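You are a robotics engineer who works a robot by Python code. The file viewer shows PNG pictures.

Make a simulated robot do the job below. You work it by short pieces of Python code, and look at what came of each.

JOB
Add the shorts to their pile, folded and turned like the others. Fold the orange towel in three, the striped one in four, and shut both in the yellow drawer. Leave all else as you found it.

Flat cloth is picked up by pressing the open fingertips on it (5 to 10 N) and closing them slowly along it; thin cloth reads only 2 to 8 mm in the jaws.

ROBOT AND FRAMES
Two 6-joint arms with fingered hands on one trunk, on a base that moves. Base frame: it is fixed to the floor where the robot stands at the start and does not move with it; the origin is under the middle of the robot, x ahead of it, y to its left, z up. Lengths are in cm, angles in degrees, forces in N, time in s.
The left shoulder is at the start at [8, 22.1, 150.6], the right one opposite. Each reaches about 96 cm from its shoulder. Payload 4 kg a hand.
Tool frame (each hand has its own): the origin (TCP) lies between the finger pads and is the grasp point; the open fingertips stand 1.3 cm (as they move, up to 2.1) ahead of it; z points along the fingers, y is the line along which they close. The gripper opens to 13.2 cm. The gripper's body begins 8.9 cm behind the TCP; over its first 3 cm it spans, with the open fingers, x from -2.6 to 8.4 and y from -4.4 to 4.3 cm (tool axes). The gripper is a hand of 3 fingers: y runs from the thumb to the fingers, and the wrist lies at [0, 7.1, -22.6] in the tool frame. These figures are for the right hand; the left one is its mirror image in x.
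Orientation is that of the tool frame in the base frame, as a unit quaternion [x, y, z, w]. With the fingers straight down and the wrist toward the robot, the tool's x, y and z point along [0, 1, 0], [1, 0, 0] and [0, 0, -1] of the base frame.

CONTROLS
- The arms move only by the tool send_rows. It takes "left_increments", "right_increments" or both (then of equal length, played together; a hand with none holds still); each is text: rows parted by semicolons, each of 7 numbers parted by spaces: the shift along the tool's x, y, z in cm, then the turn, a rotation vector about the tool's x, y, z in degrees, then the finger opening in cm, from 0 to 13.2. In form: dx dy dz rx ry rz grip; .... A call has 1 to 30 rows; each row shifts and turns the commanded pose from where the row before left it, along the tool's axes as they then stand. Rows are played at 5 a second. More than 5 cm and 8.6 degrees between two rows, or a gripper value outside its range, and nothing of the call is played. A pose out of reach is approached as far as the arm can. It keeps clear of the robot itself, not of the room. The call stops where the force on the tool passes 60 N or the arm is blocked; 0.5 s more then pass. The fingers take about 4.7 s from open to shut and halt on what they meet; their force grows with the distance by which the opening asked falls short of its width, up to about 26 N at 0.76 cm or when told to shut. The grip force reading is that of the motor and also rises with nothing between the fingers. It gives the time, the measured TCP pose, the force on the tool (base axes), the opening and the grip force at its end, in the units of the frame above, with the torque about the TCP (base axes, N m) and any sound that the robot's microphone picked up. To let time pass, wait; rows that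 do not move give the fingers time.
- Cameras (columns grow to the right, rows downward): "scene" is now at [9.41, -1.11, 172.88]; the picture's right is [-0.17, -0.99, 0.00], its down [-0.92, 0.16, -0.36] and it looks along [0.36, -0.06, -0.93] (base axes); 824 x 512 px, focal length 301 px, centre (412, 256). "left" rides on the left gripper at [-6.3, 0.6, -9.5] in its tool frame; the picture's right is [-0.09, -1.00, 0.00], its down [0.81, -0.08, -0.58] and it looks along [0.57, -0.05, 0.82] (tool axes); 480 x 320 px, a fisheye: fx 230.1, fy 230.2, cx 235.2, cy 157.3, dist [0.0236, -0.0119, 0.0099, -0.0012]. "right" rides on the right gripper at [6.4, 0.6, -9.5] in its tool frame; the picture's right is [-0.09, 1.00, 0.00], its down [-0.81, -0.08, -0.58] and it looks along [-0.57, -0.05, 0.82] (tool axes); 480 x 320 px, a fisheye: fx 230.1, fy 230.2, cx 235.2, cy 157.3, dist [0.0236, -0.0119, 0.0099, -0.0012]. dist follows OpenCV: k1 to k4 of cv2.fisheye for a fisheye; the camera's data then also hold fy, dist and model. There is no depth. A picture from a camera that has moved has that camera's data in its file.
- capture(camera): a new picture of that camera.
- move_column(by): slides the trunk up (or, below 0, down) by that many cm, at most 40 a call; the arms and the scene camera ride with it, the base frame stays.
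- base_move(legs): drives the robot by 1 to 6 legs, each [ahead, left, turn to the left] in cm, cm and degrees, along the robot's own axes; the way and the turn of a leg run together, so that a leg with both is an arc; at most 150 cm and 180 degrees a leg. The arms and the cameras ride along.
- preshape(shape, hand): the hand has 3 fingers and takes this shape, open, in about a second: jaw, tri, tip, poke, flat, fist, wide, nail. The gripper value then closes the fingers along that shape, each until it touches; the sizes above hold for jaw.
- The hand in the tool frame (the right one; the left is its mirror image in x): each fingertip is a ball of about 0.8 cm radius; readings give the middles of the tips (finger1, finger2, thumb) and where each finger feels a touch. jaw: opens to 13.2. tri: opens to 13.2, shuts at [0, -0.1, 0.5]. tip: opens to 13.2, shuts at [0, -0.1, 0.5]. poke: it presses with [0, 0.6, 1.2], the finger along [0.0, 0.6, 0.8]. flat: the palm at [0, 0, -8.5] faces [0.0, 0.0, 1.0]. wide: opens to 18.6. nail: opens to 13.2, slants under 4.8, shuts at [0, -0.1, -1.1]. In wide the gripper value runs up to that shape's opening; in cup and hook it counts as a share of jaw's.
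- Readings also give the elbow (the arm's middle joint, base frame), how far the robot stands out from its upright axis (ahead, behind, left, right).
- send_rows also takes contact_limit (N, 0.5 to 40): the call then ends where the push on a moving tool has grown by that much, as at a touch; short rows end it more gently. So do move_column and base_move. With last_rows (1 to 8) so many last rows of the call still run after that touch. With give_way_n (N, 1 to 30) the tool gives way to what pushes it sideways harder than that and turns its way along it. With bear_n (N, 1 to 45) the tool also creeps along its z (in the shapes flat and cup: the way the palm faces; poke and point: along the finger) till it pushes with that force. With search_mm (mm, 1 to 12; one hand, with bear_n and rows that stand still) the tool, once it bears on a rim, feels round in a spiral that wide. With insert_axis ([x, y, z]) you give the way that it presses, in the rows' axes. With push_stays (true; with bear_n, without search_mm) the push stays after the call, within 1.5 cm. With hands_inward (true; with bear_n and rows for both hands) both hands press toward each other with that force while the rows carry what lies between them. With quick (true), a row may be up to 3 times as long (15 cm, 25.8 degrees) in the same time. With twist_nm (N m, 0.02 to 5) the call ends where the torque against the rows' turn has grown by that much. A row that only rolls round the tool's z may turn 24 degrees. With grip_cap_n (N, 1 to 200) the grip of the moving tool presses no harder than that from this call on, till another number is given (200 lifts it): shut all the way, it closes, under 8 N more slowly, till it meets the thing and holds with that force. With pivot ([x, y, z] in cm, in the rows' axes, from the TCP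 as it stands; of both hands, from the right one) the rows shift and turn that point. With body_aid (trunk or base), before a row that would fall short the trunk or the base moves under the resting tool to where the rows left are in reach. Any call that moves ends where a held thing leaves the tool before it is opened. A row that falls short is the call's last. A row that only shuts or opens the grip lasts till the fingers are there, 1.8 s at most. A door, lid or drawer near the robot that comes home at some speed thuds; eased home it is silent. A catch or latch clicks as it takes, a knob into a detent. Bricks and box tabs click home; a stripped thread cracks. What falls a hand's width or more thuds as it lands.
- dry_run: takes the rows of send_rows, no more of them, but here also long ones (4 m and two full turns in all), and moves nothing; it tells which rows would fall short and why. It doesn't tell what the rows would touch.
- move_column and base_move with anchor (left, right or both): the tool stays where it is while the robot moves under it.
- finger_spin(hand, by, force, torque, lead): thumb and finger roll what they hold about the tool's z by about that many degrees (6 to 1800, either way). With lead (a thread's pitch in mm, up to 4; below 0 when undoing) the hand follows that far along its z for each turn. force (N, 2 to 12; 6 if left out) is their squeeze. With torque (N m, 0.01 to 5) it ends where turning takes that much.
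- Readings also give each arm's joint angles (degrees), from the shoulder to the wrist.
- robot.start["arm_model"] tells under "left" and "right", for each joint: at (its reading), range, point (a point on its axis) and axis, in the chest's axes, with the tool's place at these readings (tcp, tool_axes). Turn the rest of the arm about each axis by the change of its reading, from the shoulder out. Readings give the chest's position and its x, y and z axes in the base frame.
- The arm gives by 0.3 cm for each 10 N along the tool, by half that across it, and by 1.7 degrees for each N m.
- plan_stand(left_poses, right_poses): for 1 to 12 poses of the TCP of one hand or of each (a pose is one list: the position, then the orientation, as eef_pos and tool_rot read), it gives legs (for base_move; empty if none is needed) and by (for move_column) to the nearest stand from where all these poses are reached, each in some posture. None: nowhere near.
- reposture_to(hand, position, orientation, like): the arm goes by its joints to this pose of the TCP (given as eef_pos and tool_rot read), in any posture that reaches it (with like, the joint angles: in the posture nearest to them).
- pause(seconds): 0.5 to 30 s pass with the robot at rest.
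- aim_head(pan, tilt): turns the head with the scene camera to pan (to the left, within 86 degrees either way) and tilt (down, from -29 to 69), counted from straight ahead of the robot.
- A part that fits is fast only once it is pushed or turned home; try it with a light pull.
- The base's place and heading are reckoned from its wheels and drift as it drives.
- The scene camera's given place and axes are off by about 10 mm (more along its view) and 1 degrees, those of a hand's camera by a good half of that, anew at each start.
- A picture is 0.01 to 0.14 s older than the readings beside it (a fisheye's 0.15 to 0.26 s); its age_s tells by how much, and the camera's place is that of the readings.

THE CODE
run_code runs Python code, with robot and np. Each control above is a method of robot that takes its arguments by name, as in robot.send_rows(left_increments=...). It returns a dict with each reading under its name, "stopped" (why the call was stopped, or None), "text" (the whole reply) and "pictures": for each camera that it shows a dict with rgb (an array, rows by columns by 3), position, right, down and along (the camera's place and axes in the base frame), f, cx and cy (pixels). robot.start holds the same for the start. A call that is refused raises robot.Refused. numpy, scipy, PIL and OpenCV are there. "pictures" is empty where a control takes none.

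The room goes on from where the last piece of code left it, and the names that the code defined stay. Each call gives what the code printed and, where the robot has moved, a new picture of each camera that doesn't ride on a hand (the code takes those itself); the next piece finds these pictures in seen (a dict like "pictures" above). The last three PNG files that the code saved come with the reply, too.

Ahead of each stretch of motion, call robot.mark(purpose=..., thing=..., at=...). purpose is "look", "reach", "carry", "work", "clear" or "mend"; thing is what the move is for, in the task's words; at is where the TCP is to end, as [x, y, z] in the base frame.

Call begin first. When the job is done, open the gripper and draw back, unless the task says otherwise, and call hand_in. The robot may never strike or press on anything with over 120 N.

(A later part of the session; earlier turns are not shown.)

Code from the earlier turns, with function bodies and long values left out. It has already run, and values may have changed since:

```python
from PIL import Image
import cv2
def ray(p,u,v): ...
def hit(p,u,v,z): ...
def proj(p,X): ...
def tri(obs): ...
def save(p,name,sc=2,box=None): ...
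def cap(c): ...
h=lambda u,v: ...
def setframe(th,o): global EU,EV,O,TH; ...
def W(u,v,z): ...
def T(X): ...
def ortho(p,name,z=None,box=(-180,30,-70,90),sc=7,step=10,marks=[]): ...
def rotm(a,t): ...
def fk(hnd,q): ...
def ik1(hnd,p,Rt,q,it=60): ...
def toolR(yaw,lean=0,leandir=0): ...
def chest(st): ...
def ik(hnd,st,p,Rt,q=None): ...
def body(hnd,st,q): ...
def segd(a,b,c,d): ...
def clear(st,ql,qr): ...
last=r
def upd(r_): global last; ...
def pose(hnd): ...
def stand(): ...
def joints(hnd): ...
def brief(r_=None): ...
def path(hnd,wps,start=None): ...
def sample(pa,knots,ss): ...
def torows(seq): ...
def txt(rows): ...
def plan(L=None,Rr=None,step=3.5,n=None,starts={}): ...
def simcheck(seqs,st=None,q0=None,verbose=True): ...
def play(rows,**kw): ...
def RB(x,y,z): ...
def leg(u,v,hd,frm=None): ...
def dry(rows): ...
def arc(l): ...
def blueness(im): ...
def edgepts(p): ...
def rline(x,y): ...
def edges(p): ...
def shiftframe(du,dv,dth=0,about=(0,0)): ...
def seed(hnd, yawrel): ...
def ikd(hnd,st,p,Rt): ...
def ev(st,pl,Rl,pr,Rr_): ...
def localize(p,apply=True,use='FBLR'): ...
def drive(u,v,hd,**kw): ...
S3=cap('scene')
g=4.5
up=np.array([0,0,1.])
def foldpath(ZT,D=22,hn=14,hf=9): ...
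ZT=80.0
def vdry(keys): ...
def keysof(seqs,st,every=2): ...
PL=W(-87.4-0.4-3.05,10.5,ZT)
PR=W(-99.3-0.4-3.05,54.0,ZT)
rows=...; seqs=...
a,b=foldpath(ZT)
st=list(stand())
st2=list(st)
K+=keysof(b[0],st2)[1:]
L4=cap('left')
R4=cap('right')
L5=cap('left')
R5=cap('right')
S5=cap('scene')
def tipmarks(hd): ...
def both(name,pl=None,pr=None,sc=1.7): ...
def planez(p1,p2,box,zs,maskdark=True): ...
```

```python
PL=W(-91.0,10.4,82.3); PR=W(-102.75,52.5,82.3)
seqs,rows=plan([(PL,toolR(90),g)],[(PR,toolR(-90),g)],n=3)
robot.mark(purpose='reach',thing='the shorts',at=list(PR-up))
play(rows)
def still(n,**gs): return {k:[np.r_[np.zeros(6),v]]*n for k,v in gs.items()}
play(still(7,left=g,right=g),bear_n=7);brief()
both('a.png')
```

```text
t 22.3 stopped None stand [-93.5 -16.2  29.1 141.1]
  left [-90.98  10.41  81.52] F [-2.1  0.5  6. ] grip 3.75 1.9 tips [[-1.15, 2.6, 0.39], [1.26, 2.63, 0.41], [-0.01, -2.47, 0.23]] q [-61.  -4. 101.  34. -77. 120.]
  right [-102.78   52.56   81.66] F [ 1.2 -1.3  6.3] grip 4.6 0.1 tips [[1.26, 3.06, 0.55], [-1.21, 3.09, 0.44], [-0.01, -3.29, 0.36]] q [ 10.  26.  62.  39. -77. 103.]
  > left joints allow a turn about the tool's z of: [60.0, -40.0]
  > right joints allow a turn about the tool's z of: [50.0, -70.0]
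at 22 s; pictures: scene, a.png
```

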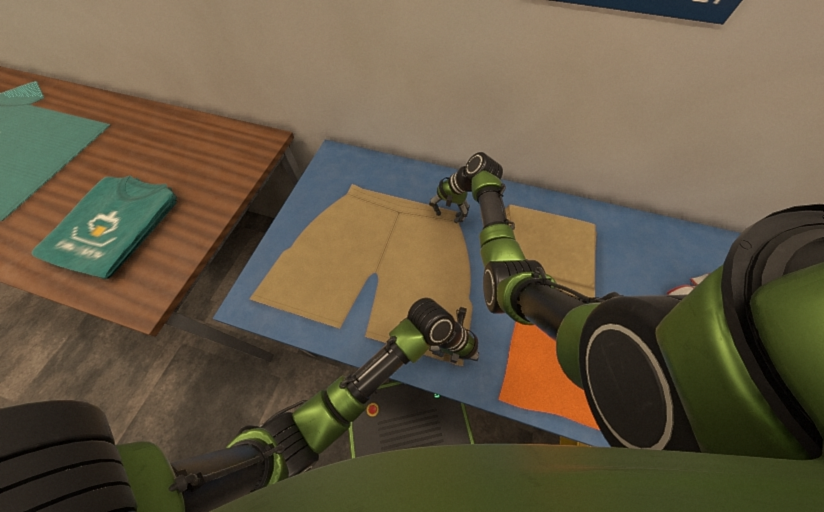

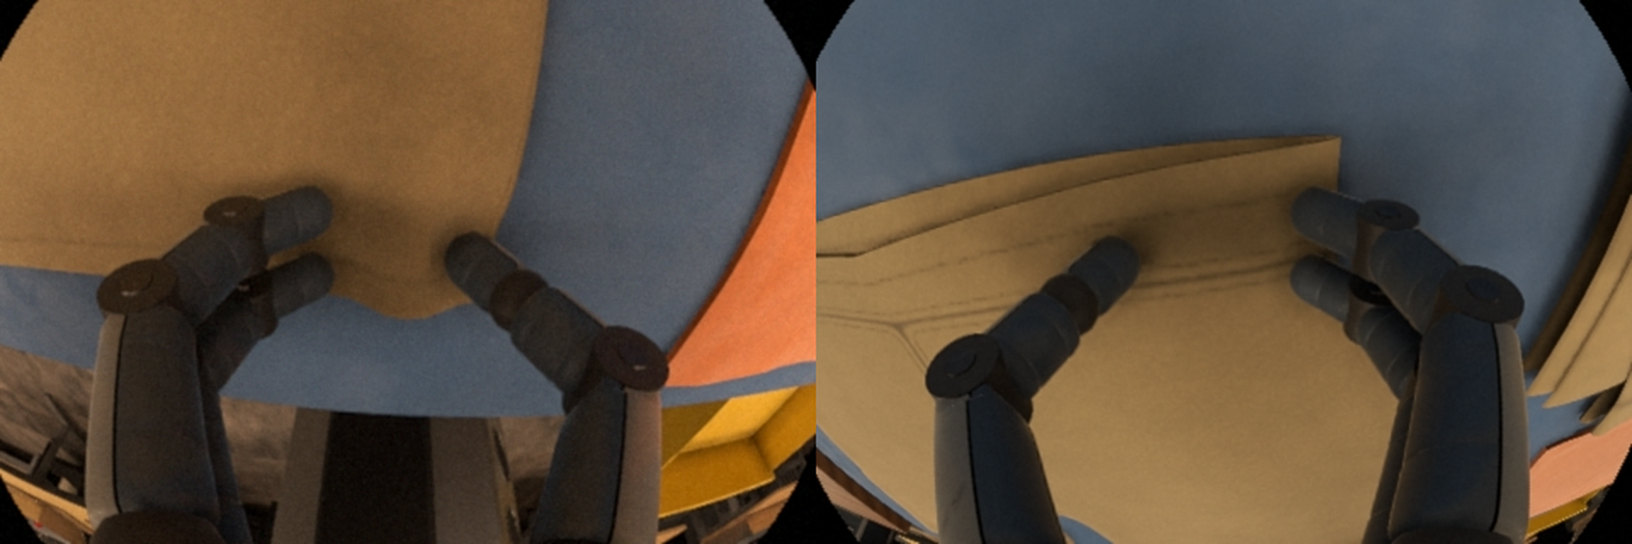

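```python
def closerows(g0,shift,n=8,tail=3):
    # shift: total shift along tool y ; opening runs to 1.3 in steps then shuts
    gs=list(np.linspace(g0,1.3,n-1)[1:])+[0,0]
    return [np.r_[0,shift/n,0,0,0,0,x] for x in gs]+[np.zeros(7)]*tail
robot.mark(purpose='work',thing='the shorts',at=list(W(-105,52.5,81.5)))
play({'left':closerows(3.8,1.7),'right':closerows(4.5,-2.0)},bear_n=6);brief()
both('a.png')
```

```text
t 24.8 stopped None stand [-93.4 -16.2  29.1 141.1]
  left [-92.53  10.45  81.37] F [1.7 1.  6.4] grip 1.33 26.3 tips [[-1.26, 0.78, 0.21], [1.25, 0.96, 0.3], [-0.04, -0.72, 0.0]] q [-58.  -5. 102.  35. -78. 117.]
  right [-104.66   52.57   81.49] F [ 2.6 -0.2  6.2] grip 1.31 26.0 tips [[1.21, 0.98, 0.3], [-1.17, 0.96, 0.36], [0.0, -0.63, -0.12]] q [  8.  27.  60.  38. -74. 104.]
  > left joints allow a turn about the tool's z of: [60.0, -40.0]
  > right joints allow a turn about the tool's z of: [50.0, -60.0]
at 25 s; pictures: scene, a.png
```

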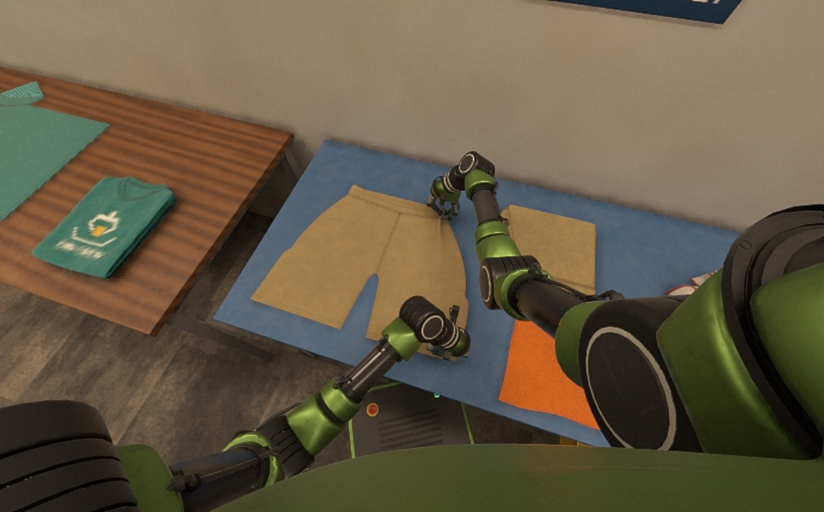

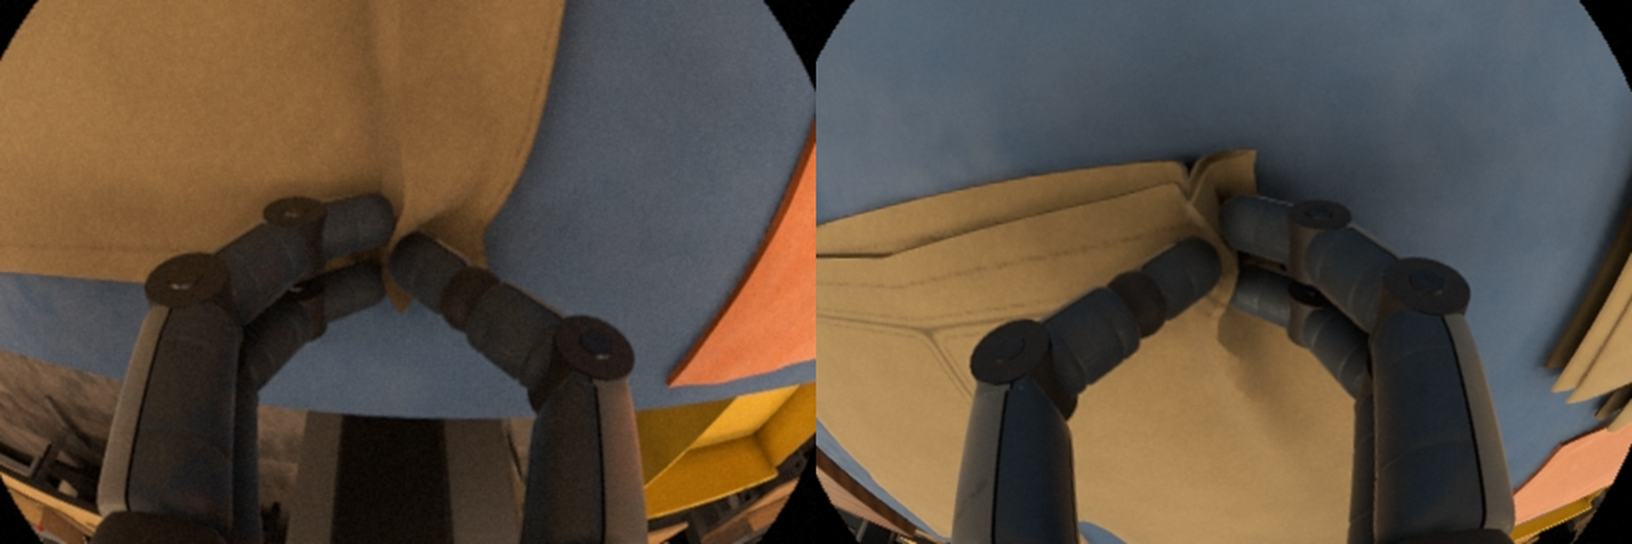

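```python
UC=-119.1;D=22
a=plan([(W(-97.5,10.7,ZT+11),toolR(94),0),(W(UC+D/2,11,ZT+17.5),toolR(102),0)],[(W(-105.8,52.5,ZT+6.5),None,0),(W(UC+D/2,52.4,ZT+9.5),None,0)],step=2.2)
w1=simcheck(a[0])
st2=list(stand());st2[0]-=D
b=plan([(W(-140.5,10.7,ZT+11),toolR(95),0),(W(-146,10.4,ZT+2.8),toolR(90),0)],[(W(-132.3,52.5,ZT+6.5),None,0),(W(-133.6,52.5,ZT+2.8),None,0)],step=2.5,
   starts={'left':(W(UC-D/2,11,ZT+17.5),toolR(102),0),'right':(W(UC-D/2,52.4,ZT+9.5),toolR(-90),0)})
w2=simcheck(b[0],st2,w1[4])
vdry(keysof(a[0],stand())[1:]+keysof(b[0],st2)[1:])
```

```text
sim: n 12 err 0.0 clear 6.1 elbowz 103.4 jump 4 {'left': array([ -32.,   -6.,  132.,   41., -108.,  124.]), 'right': array([  5.,  29.,  70.,  36., -82., 114.])}
sim: n 10 err 0.8 clear 14.0 elbowz 103.4 jump 6 {'left': array([  -4.,   -7.,  106.,   39., -114.,   76.]), 'right': array([  2.,  34.,  51.,  38., -69., 109.])}
dry: every row is in reach
at 25 s; pictures: scene
```

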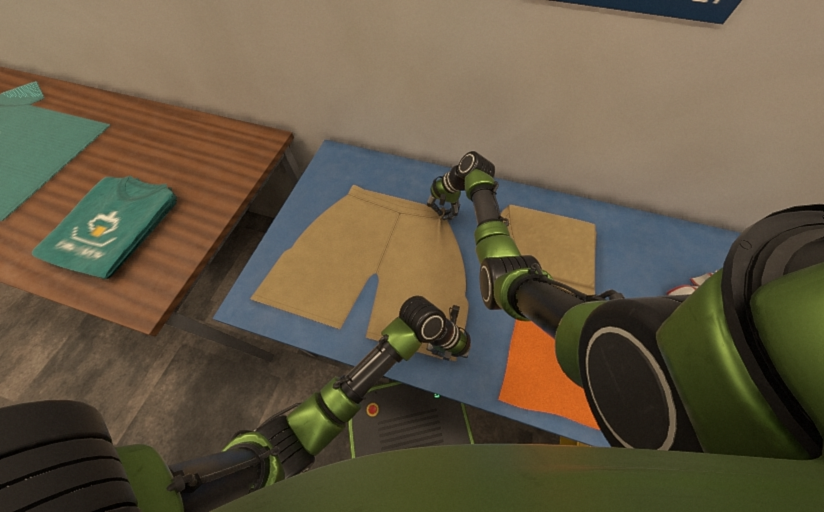

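```python
robot.mark(purpose='work',thing='the shorts',at=list(W(UC+D/2,52.4,ZT+9.5)))
play(a[1]);brief();both('a.png');save(cap('scene'),'b.png',4,(230,130,560,400))
```

```text
t 27.8 stopped None stand [-93.5 -16.   29.1 141.1]
  left [-108.23   10.93   97.23] F [ 0.3  0.6 -0.8] grip 1.08 25.5 tips [[-1.26, 0.78, 0.21], [1.16, 0.82, 0.36], [0.04, -0.6, 0.01]] q [ -32.   -7.  132.   40. -108.  124.]
  right [-108.22   52.38   89.23] F [ 0.6 -0.7 -0.6] grip 1.06 25.9 tips [[1.21, 0.92, 0.32], [-1.24, 0.91, 0.28], [0.0, -0.59, 0.04]] q [  5.  29.  71.  36. -82. 114.]
  > left joints allow a turn about the tool's z of: [10.0, -50.0]
  > right joints allow a turn about the tool's z of: [50.0, -110.0]
at 28 s; pictures: scene, a.png, b.png
```

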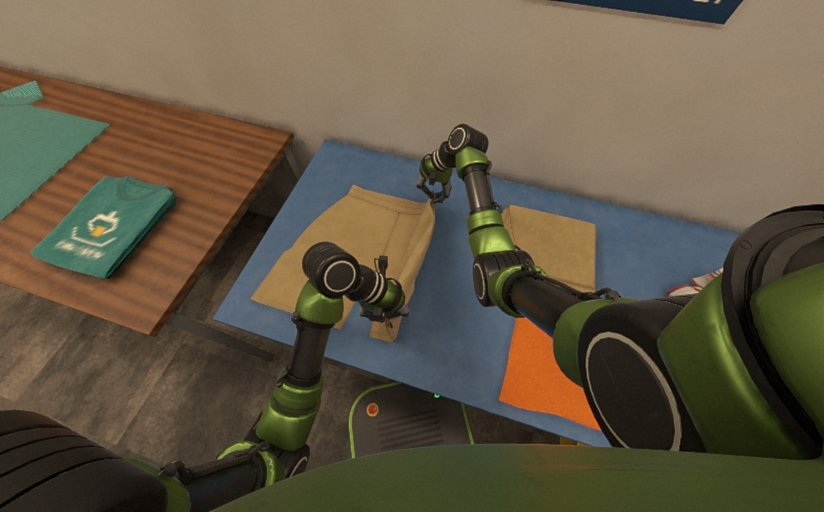

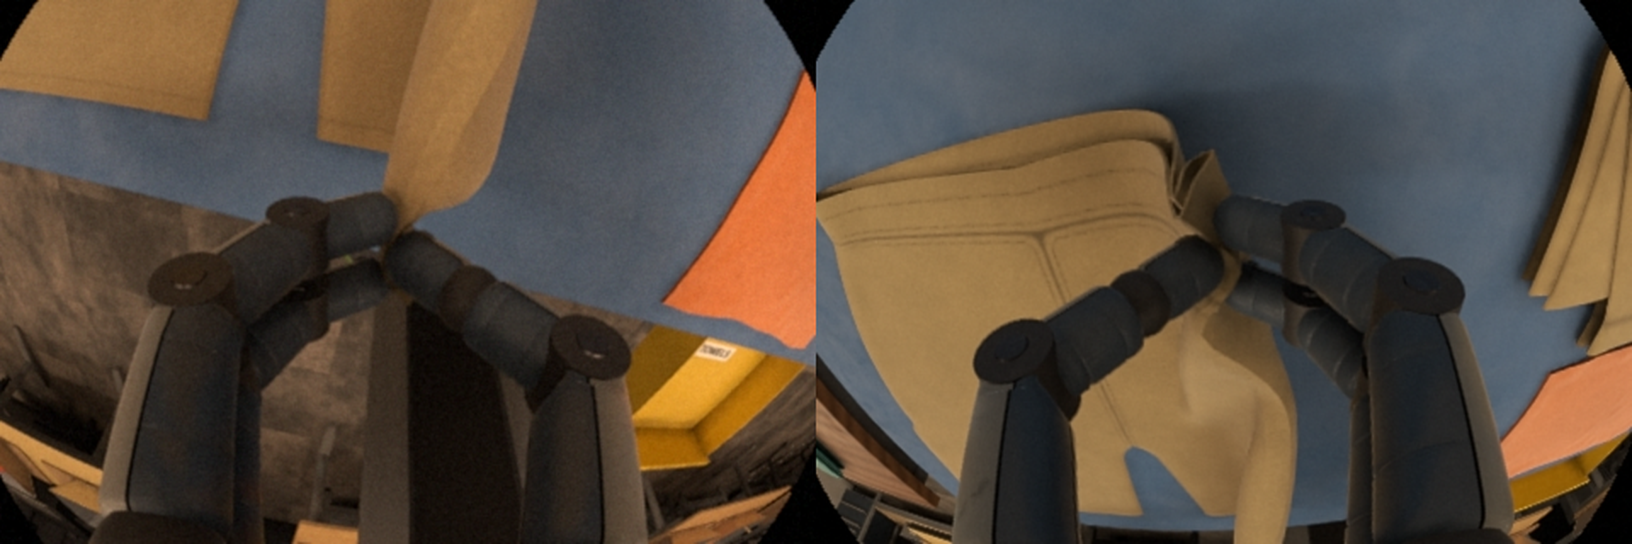

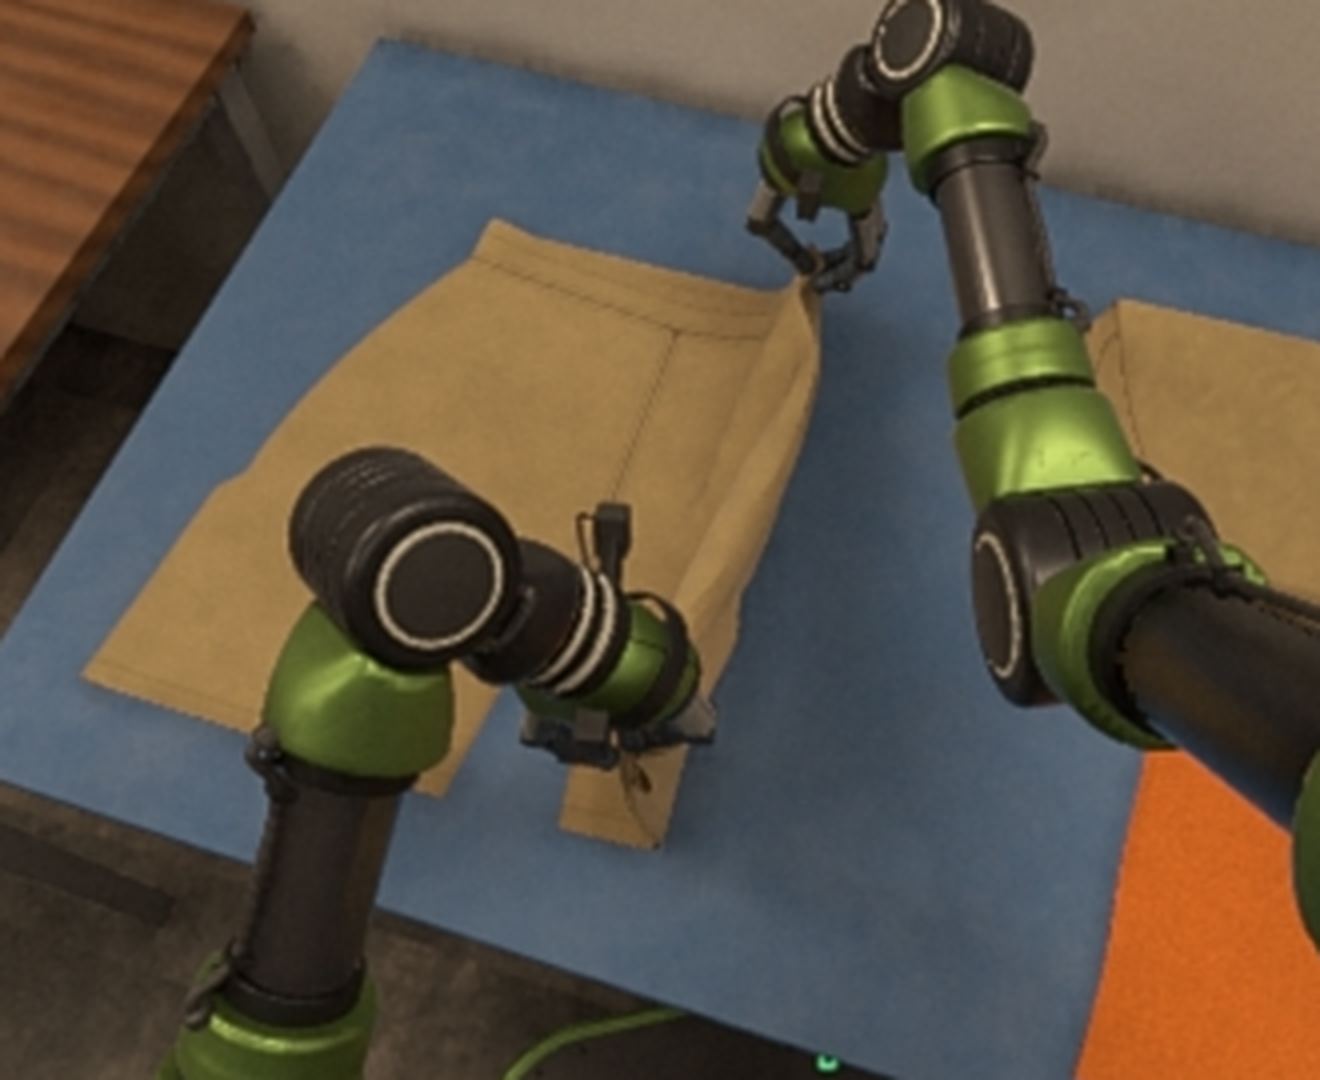

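```python
robot.mark(purpose='work',thing='the shorts',at=list(W(-129.2,52.4,ZT+9.5)))
su,sv,sh,_=stand()
drive(su-21,sv,sh);brief()
S6=cap('scene');L6=cap('left');R6=cap('right')
both('a.png',L6,R6)
ortho(L6,'b.png',z=ZT+.4,box=(-165,-110,-4,26),sc=22,step=2)
ortho(R6,'c.png',z=ZT+.4,box=(-160,-105,30,66),sc=22,step=2)
```

```text
t 30.4 stopped None stand [-114.7  -16.    29.1  141.1]
  left [-129.36   10.97   97.23] F [-0.1  0.5 -0.9] grip 1.08 25.7 tips [[-1.26, 0.78, 0.21], [1.16, 0.82, 0.36], [0.04, -0.6, 0.01]] q [ -32.   -7.  132.   40. -108.  124.]
  right [-129.37   52.4    89.21] F [ 0.6 -0.1 -0.1] grip 0.92 25.7 tips [[1.21, 0.92, 0.32], [-1.23, 0.9, 0.45], [0.0, -0.46, -0.12]] q [  5.  29.  71.  36. -82. 114.]
at 31 s; pictures: scene, a.png, b.png, c.png
```

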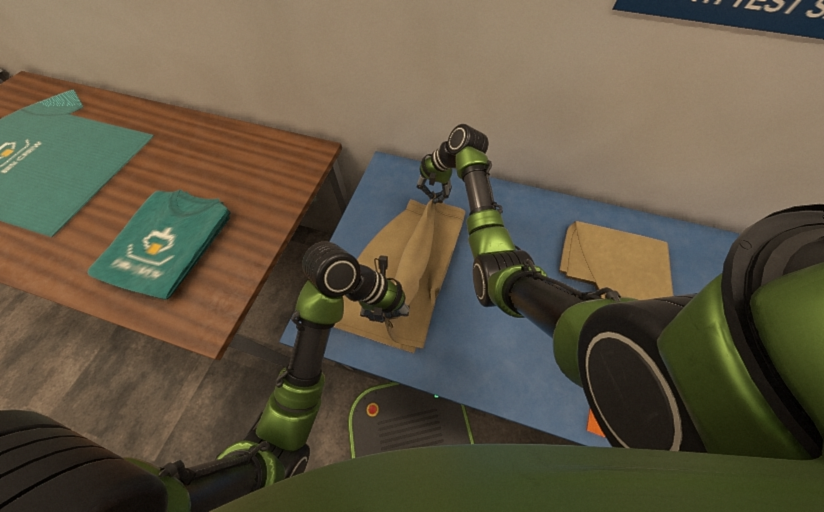

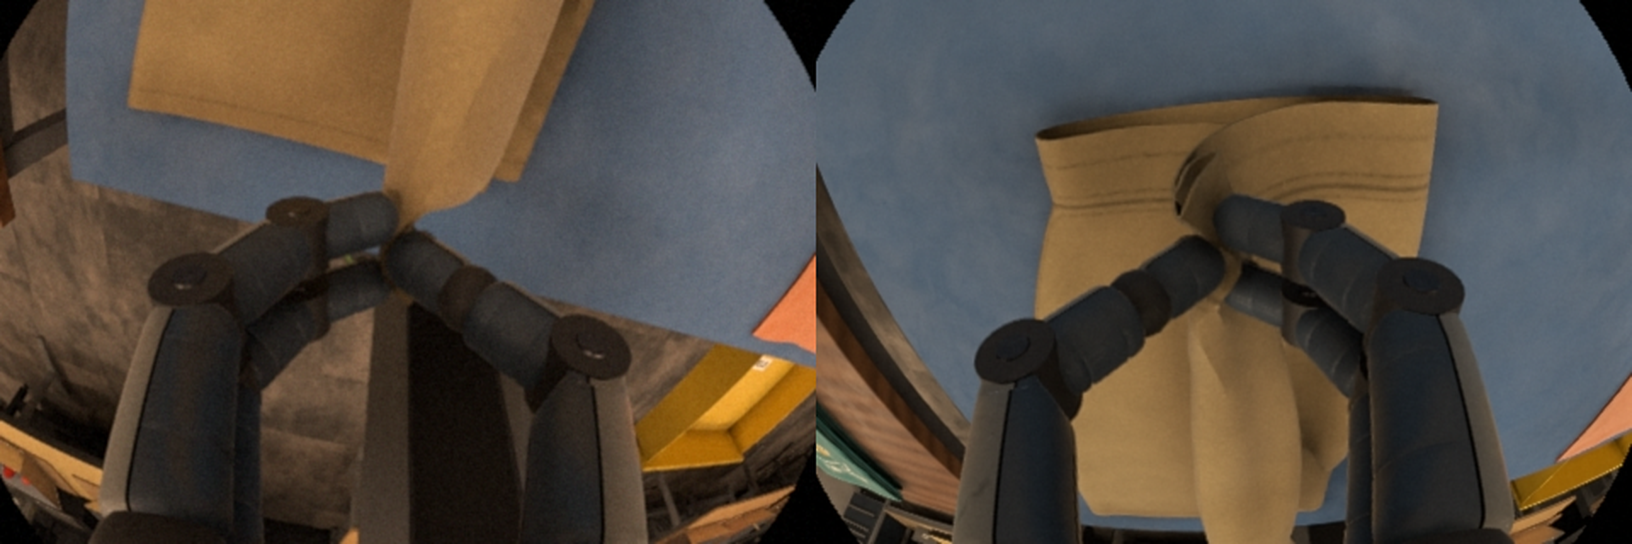

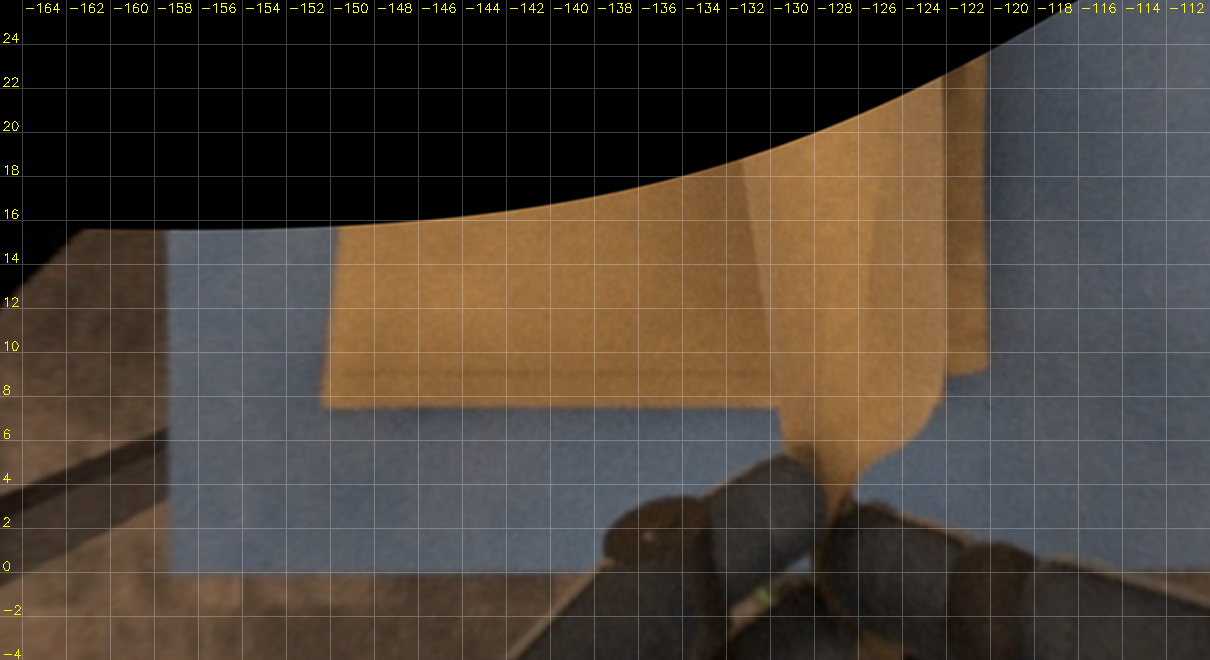

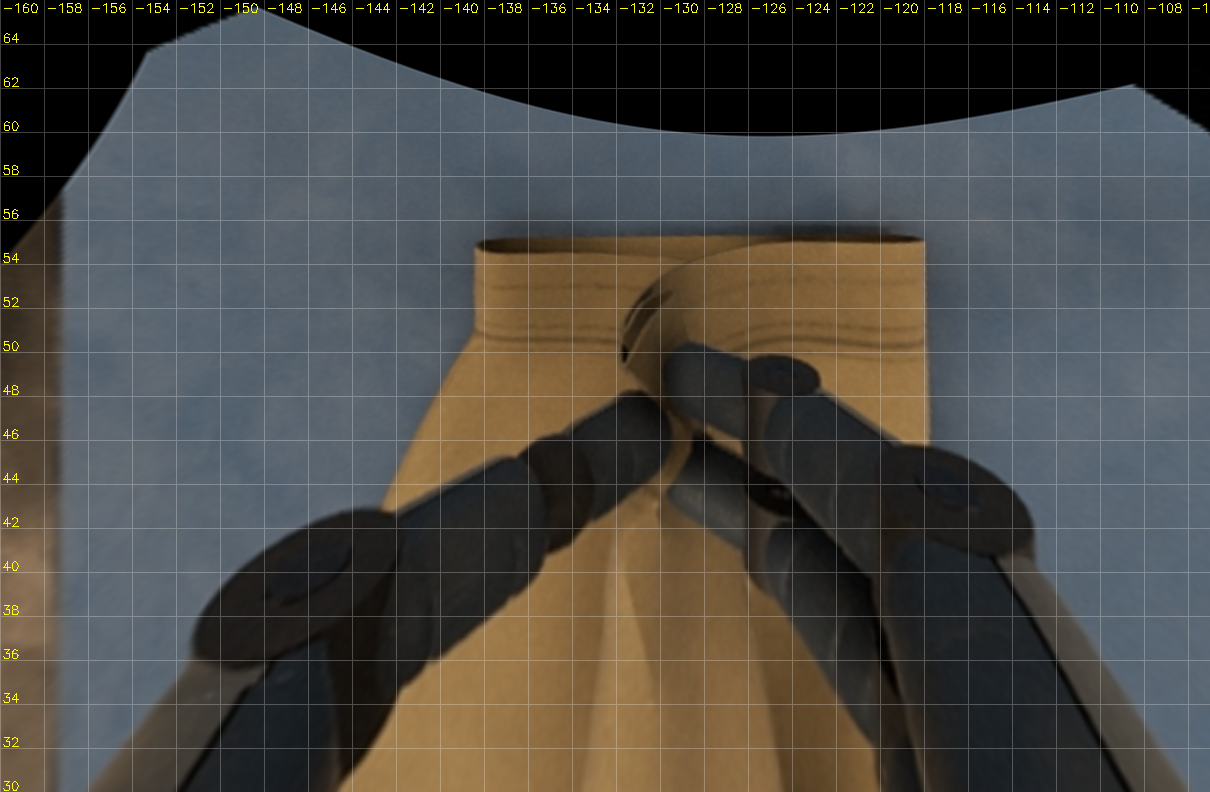

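```python
for ln in(0,15,25):
    b=plan([(W(-140.5,10.7,ZT+11),toolR(100,ln*.6,-90),0),(W(-145.5,10.3,ZT+2.7),toolR(98,ln,-90),0)],[(W(-131.7,52.4,ZT+6.5),toolR(-90,ln*.6,-90),0),(W(-133,52.3,ZT+2.7),toolR(-90,ln,-90),0)],step=2.3)
    simcheck(b[0])
```

```text
sim: n 11 err 0.0 clear 14.0 elbowz 103.4 jump 5 {'left': array([  -2.,   -8.,  107.,   40., -109.,   82.]), 'right': array([  1.,  33.,  52.,  38., -69., 109.])}
sim: n 11 err 1.4 clear 14.0 elbowz 103.4 jump 6 {'left': array([   6.,   -4.,   99.,   53., -114.,   80.]), 'right': array([ -4.,  40.,  41.,  22., -69., 117.])}
sim: n 11 err 3.6 clear 14.0 elbowz 103.4 jump 9 {'left': array([  10.,   -1.,   91.,   61., -114.,   79.]), 'right': array([ -7.,  51.,  21.,  14., -64., 121.])}
at 31 s; pictures: none, as the robot has not moved
```

```python
ln=12
b=plan([(W(-140.5,10.7,ZT+11),toolR(102,ln*.6,-90),0),(W(-145.5,10.3,ZT+2.9),toolR(100,ln,-90),0)],[(W(-131.7,52.4,ZT+6.5),toolR(-90,ln*.6,-90),0),(W(-133,52.3,ZT+2.9),toolR(-90,ln,-90),0)],step=2.3)
simcheck(b[0])
robot.mark(purpose='work',thing='the shorts',at=list(W(-133,52.3,ZT+2.9)))
play(b[1]);brief();both('a.png');save(cap('scene'),'b.png',4,(230,130,560,400))
```

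```text
sim: n 11 err 0.3 clear 14.0 elbowz 103.4 jump 5 {'left': array([   4.,   -5.,  102.,   51., -114.,   82.]), 'right': array([ -3.,  38.,  45.,  25., -70., 116.])}
t 34.1 stopped None stand [-114.8  -16.    29.1  141.1]
  left [-145.56   10.3    82.92] F [1.3 0.9 0.8] grip 0.97 26.0 tips [[-1.16, 0.73, 0.29], [1.16, 0.82, 0.36], [0.04, -0.6, 0.01]] q [   4.   -5.  102.   51. -114.   82.]
  right [-133.03   52.29   82.86] F [ 0.2 -0.6  0.4] grip 0.87 25.6 tips [[1.25, 0.77, 0.47], [-1.15, 0.8, 0.41], [0.0, -0.46, -0.12]] q [ -3.  38.  47.  25. -70. 116.]
  > left joints allow a turn about the tool's z of: [0.0, -90.0]
  > right joints allow a turn about the tool's z of: [40.0, -30.0]
at 34 s; pictures: scene, a.png, b.png
```

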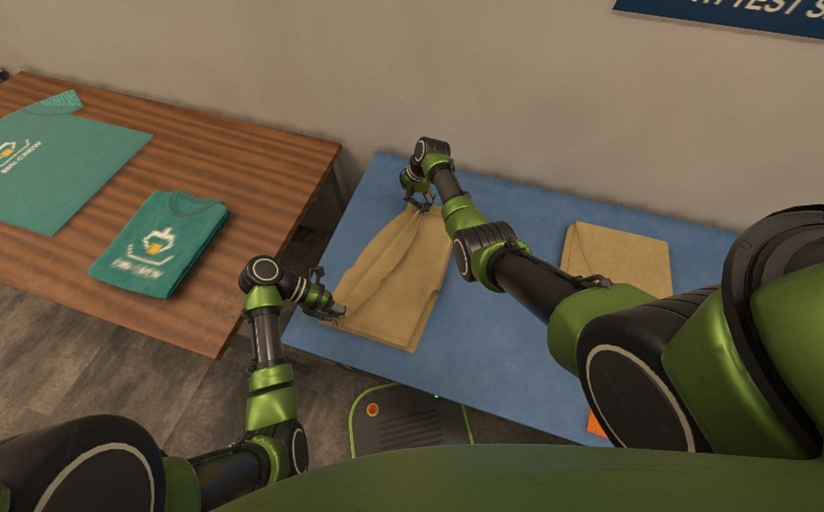

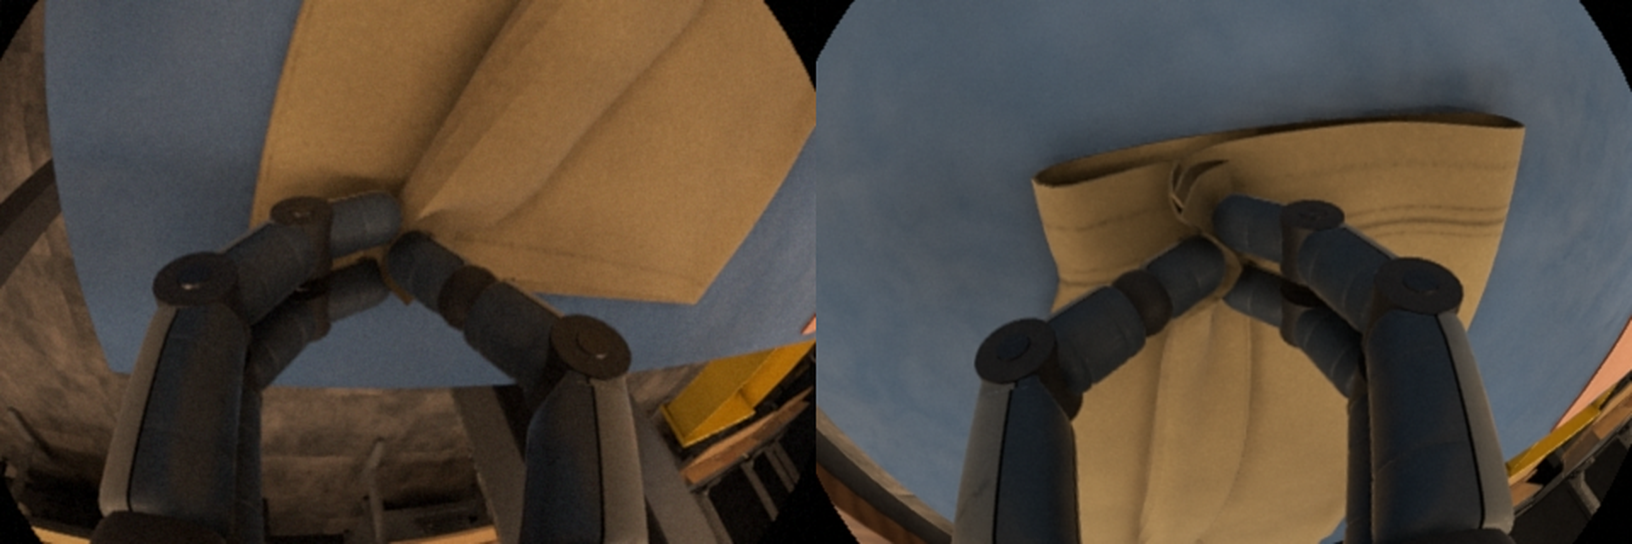

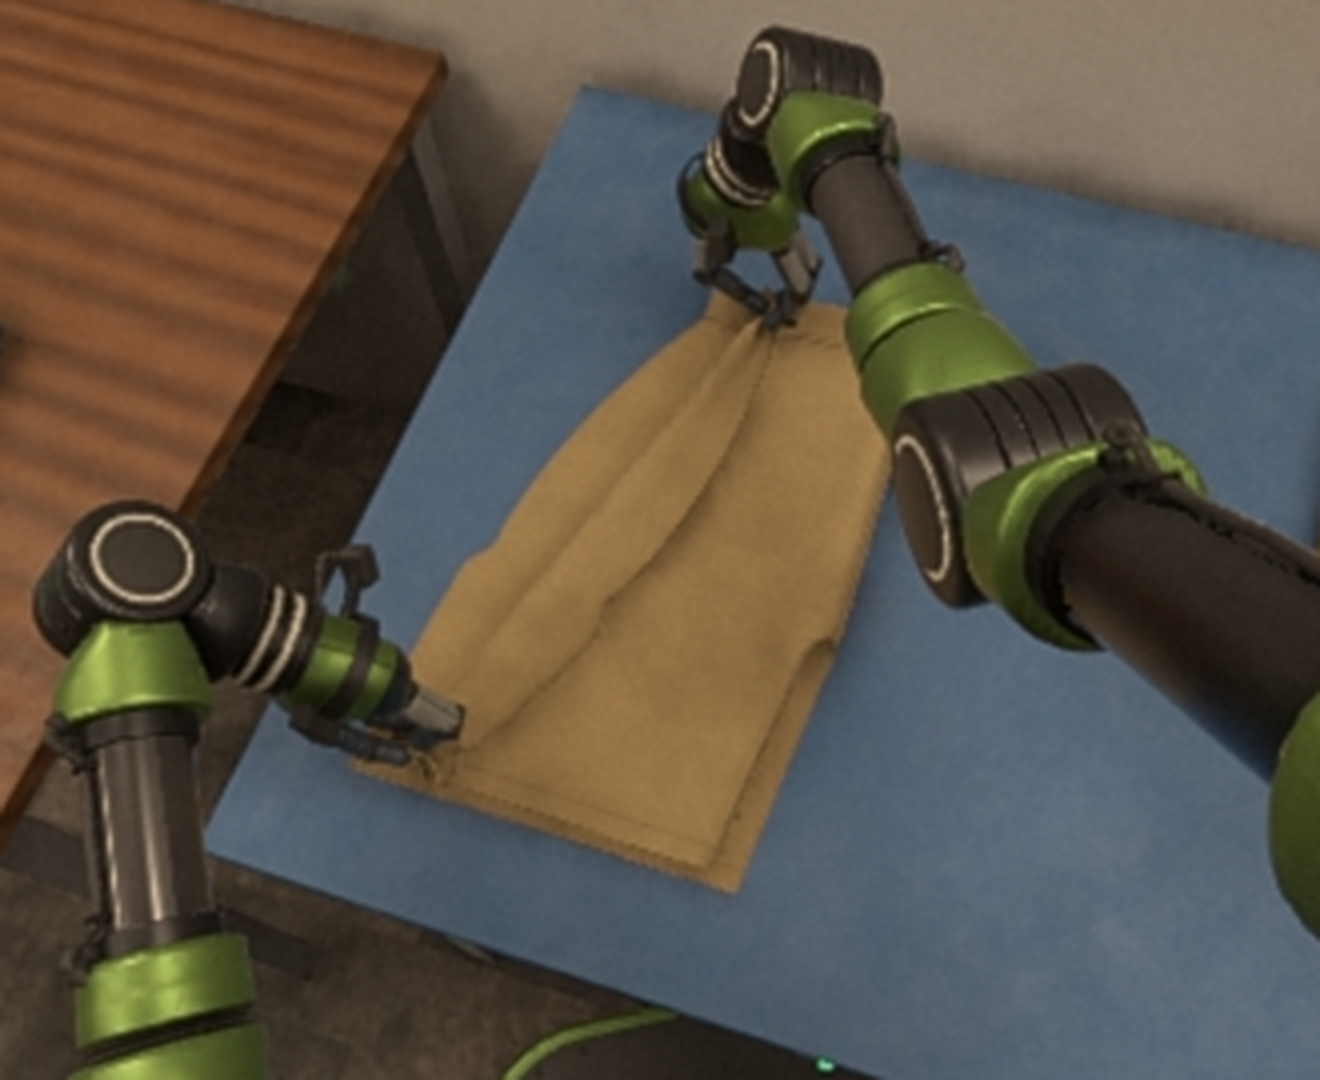

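```python
pl,Rl=pose('left');pr,Rr=pose('right')
def release(hs,g1=5,n=7,rise=1.0,shift=(0,0)):
    d={}
    for hd in hs:
        p,Rm=pose(hd); sh=shift[hd] if isinstance(shift,dict) else shift
        dv=np.r_[sh[0]*EU+sh[1]*EV,rise]
        g0=max(last[hd+'_grip_width'],0.8)
        d[hd]=[np.r_[Rm.T@dv/n,0,0,0,x] for x in np.linspace(g0+0.8,g1,n)]
    return d
rr=release(['left','right'],5,7,1.0,(-1.5,0))
e=lambda p:p-1.5*np.r_[EU,0]+up
c=plan([(e(pl)+6*up,toolR(104,0),5)],[(e(pr)+6*up,toolR(-90,0),5)],n=4,starts={'left':(e(pl),Rl,5),'right':(e(pr),Rr,5)})
robot.mark(purpose='clear',thing='the shorts',at=list(e(pr)+6*up))
play({k:rr[k]+c[1][k] for k in rr});brief();both('a.png');save(cap('scene'),'b.png',4,(230,130,560,400))
```

```text
t 36.4 stopped None stand [-114.8  -16.    29.1  141.1]
  left [-146.53   10.37   83.49] F [ 0.  -0.1 -0.4] grip 4.42 0.0 tips [[-1.13, 3.07, 0.52], [1.19, 3.01, 0.58], [-0.04, -3.07, 0.35]] q [   6.   -5.  102.   51. -115.   82.]
  right [-134.25   52.36   83.7 ] F [ 1.2 -0.8 -0.4] grip 4.39 0.0 tips [[1.24, 2.99, 0.47], [-1.23, 2.99, 0.49], [0.01, -3.16, 0.43]] q [ -4.  39.  46.  25. -70. 117.]
  > left hand out of reach, approached as far as the arm can: row 6 (row 6: joint 5 at its end (1 is at the shoulder); short by 0.4 cm and 0.0 degrees)
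  > left joints allow a turn about the tool's z of: [0.0, -90.0]
  > right joints allow a turn about the tool's z of: [40.0, -20.0]
at 36 s; pictures: scene, a.png, b.png
```

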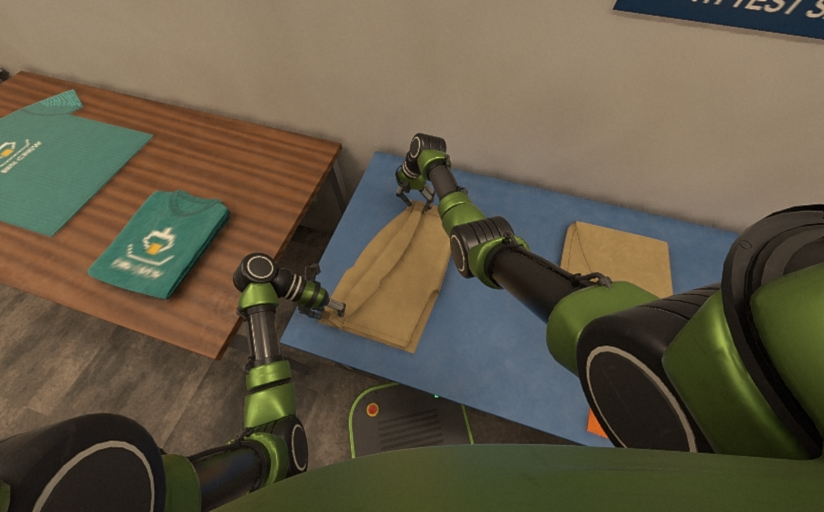

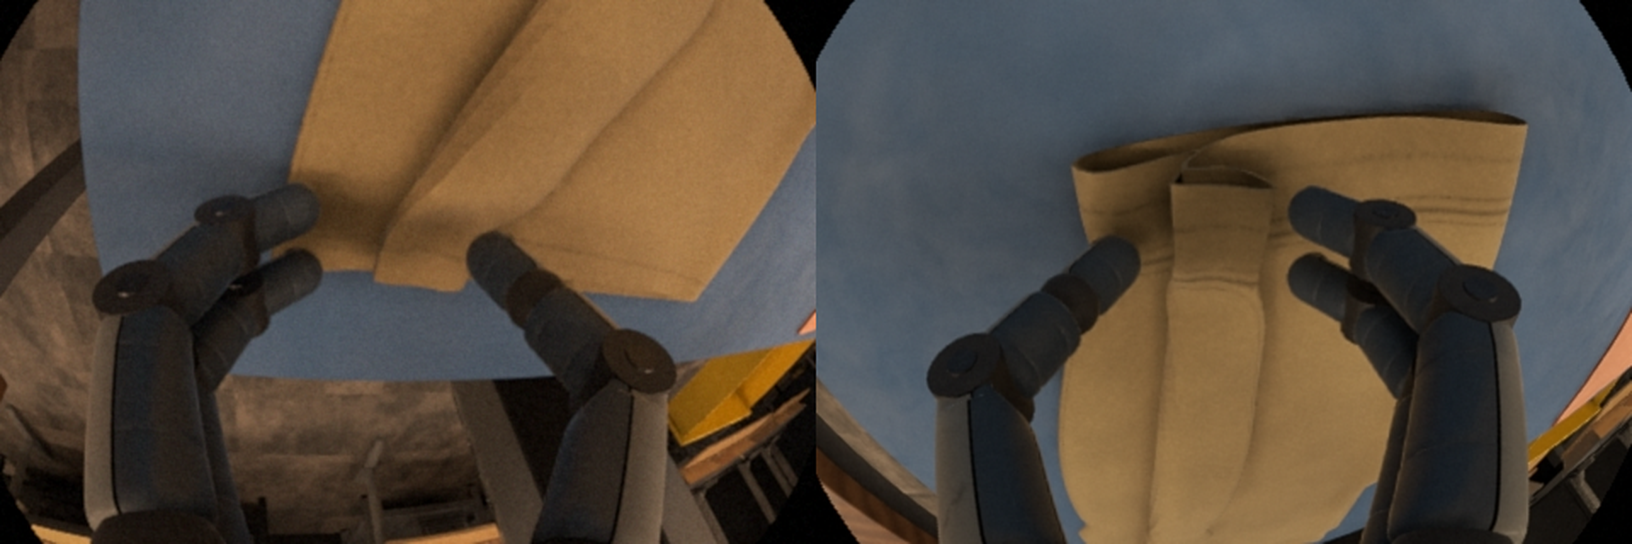

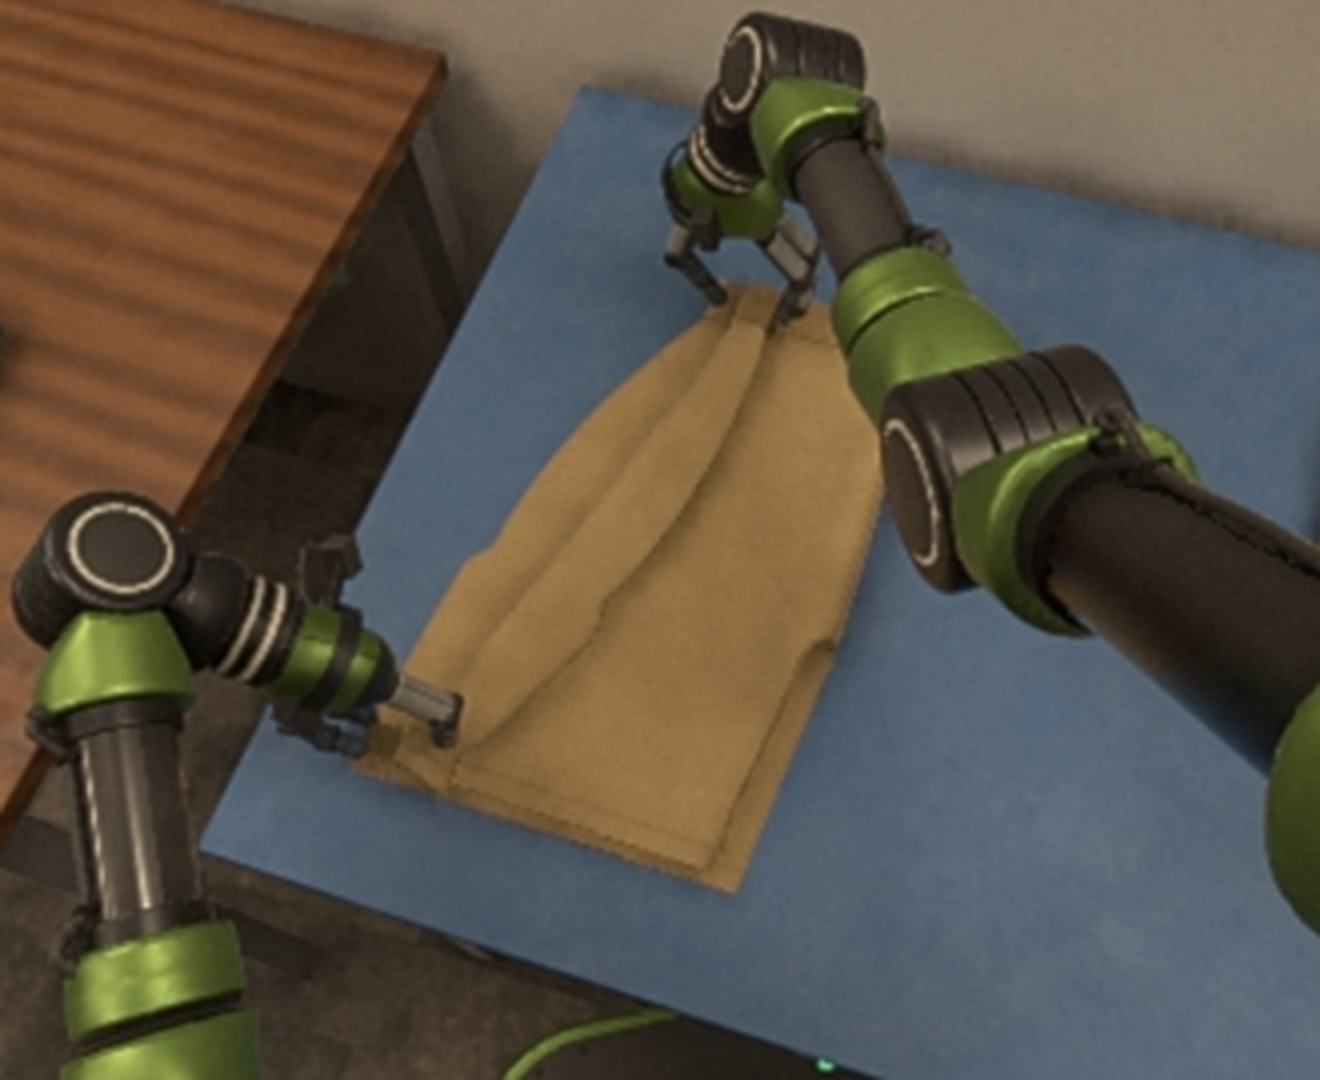

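```python
S7=cap('scene');L7=cap('left');R7=cap('right')
ortho(S7,'a.png',z=ZT+1,box=(-162,-108,0,62),sc=16,step=5)
ortho(R7,'b.png',z=ZT+1.2,box=(-162,-108,10,62),sc=16,step=5)
ortho(L7,'c.png',z=ZT+1.2,box=(-162,-108,0,30),sc=16,step=5)
# calibrate the head camera against points fixed by the hand cameras (frame of S3/S5)
save(S3,'s3.png',5,(330,190,530,420))
```

```text
at 36 s; pictures: b.png, c.png, s3.png
```

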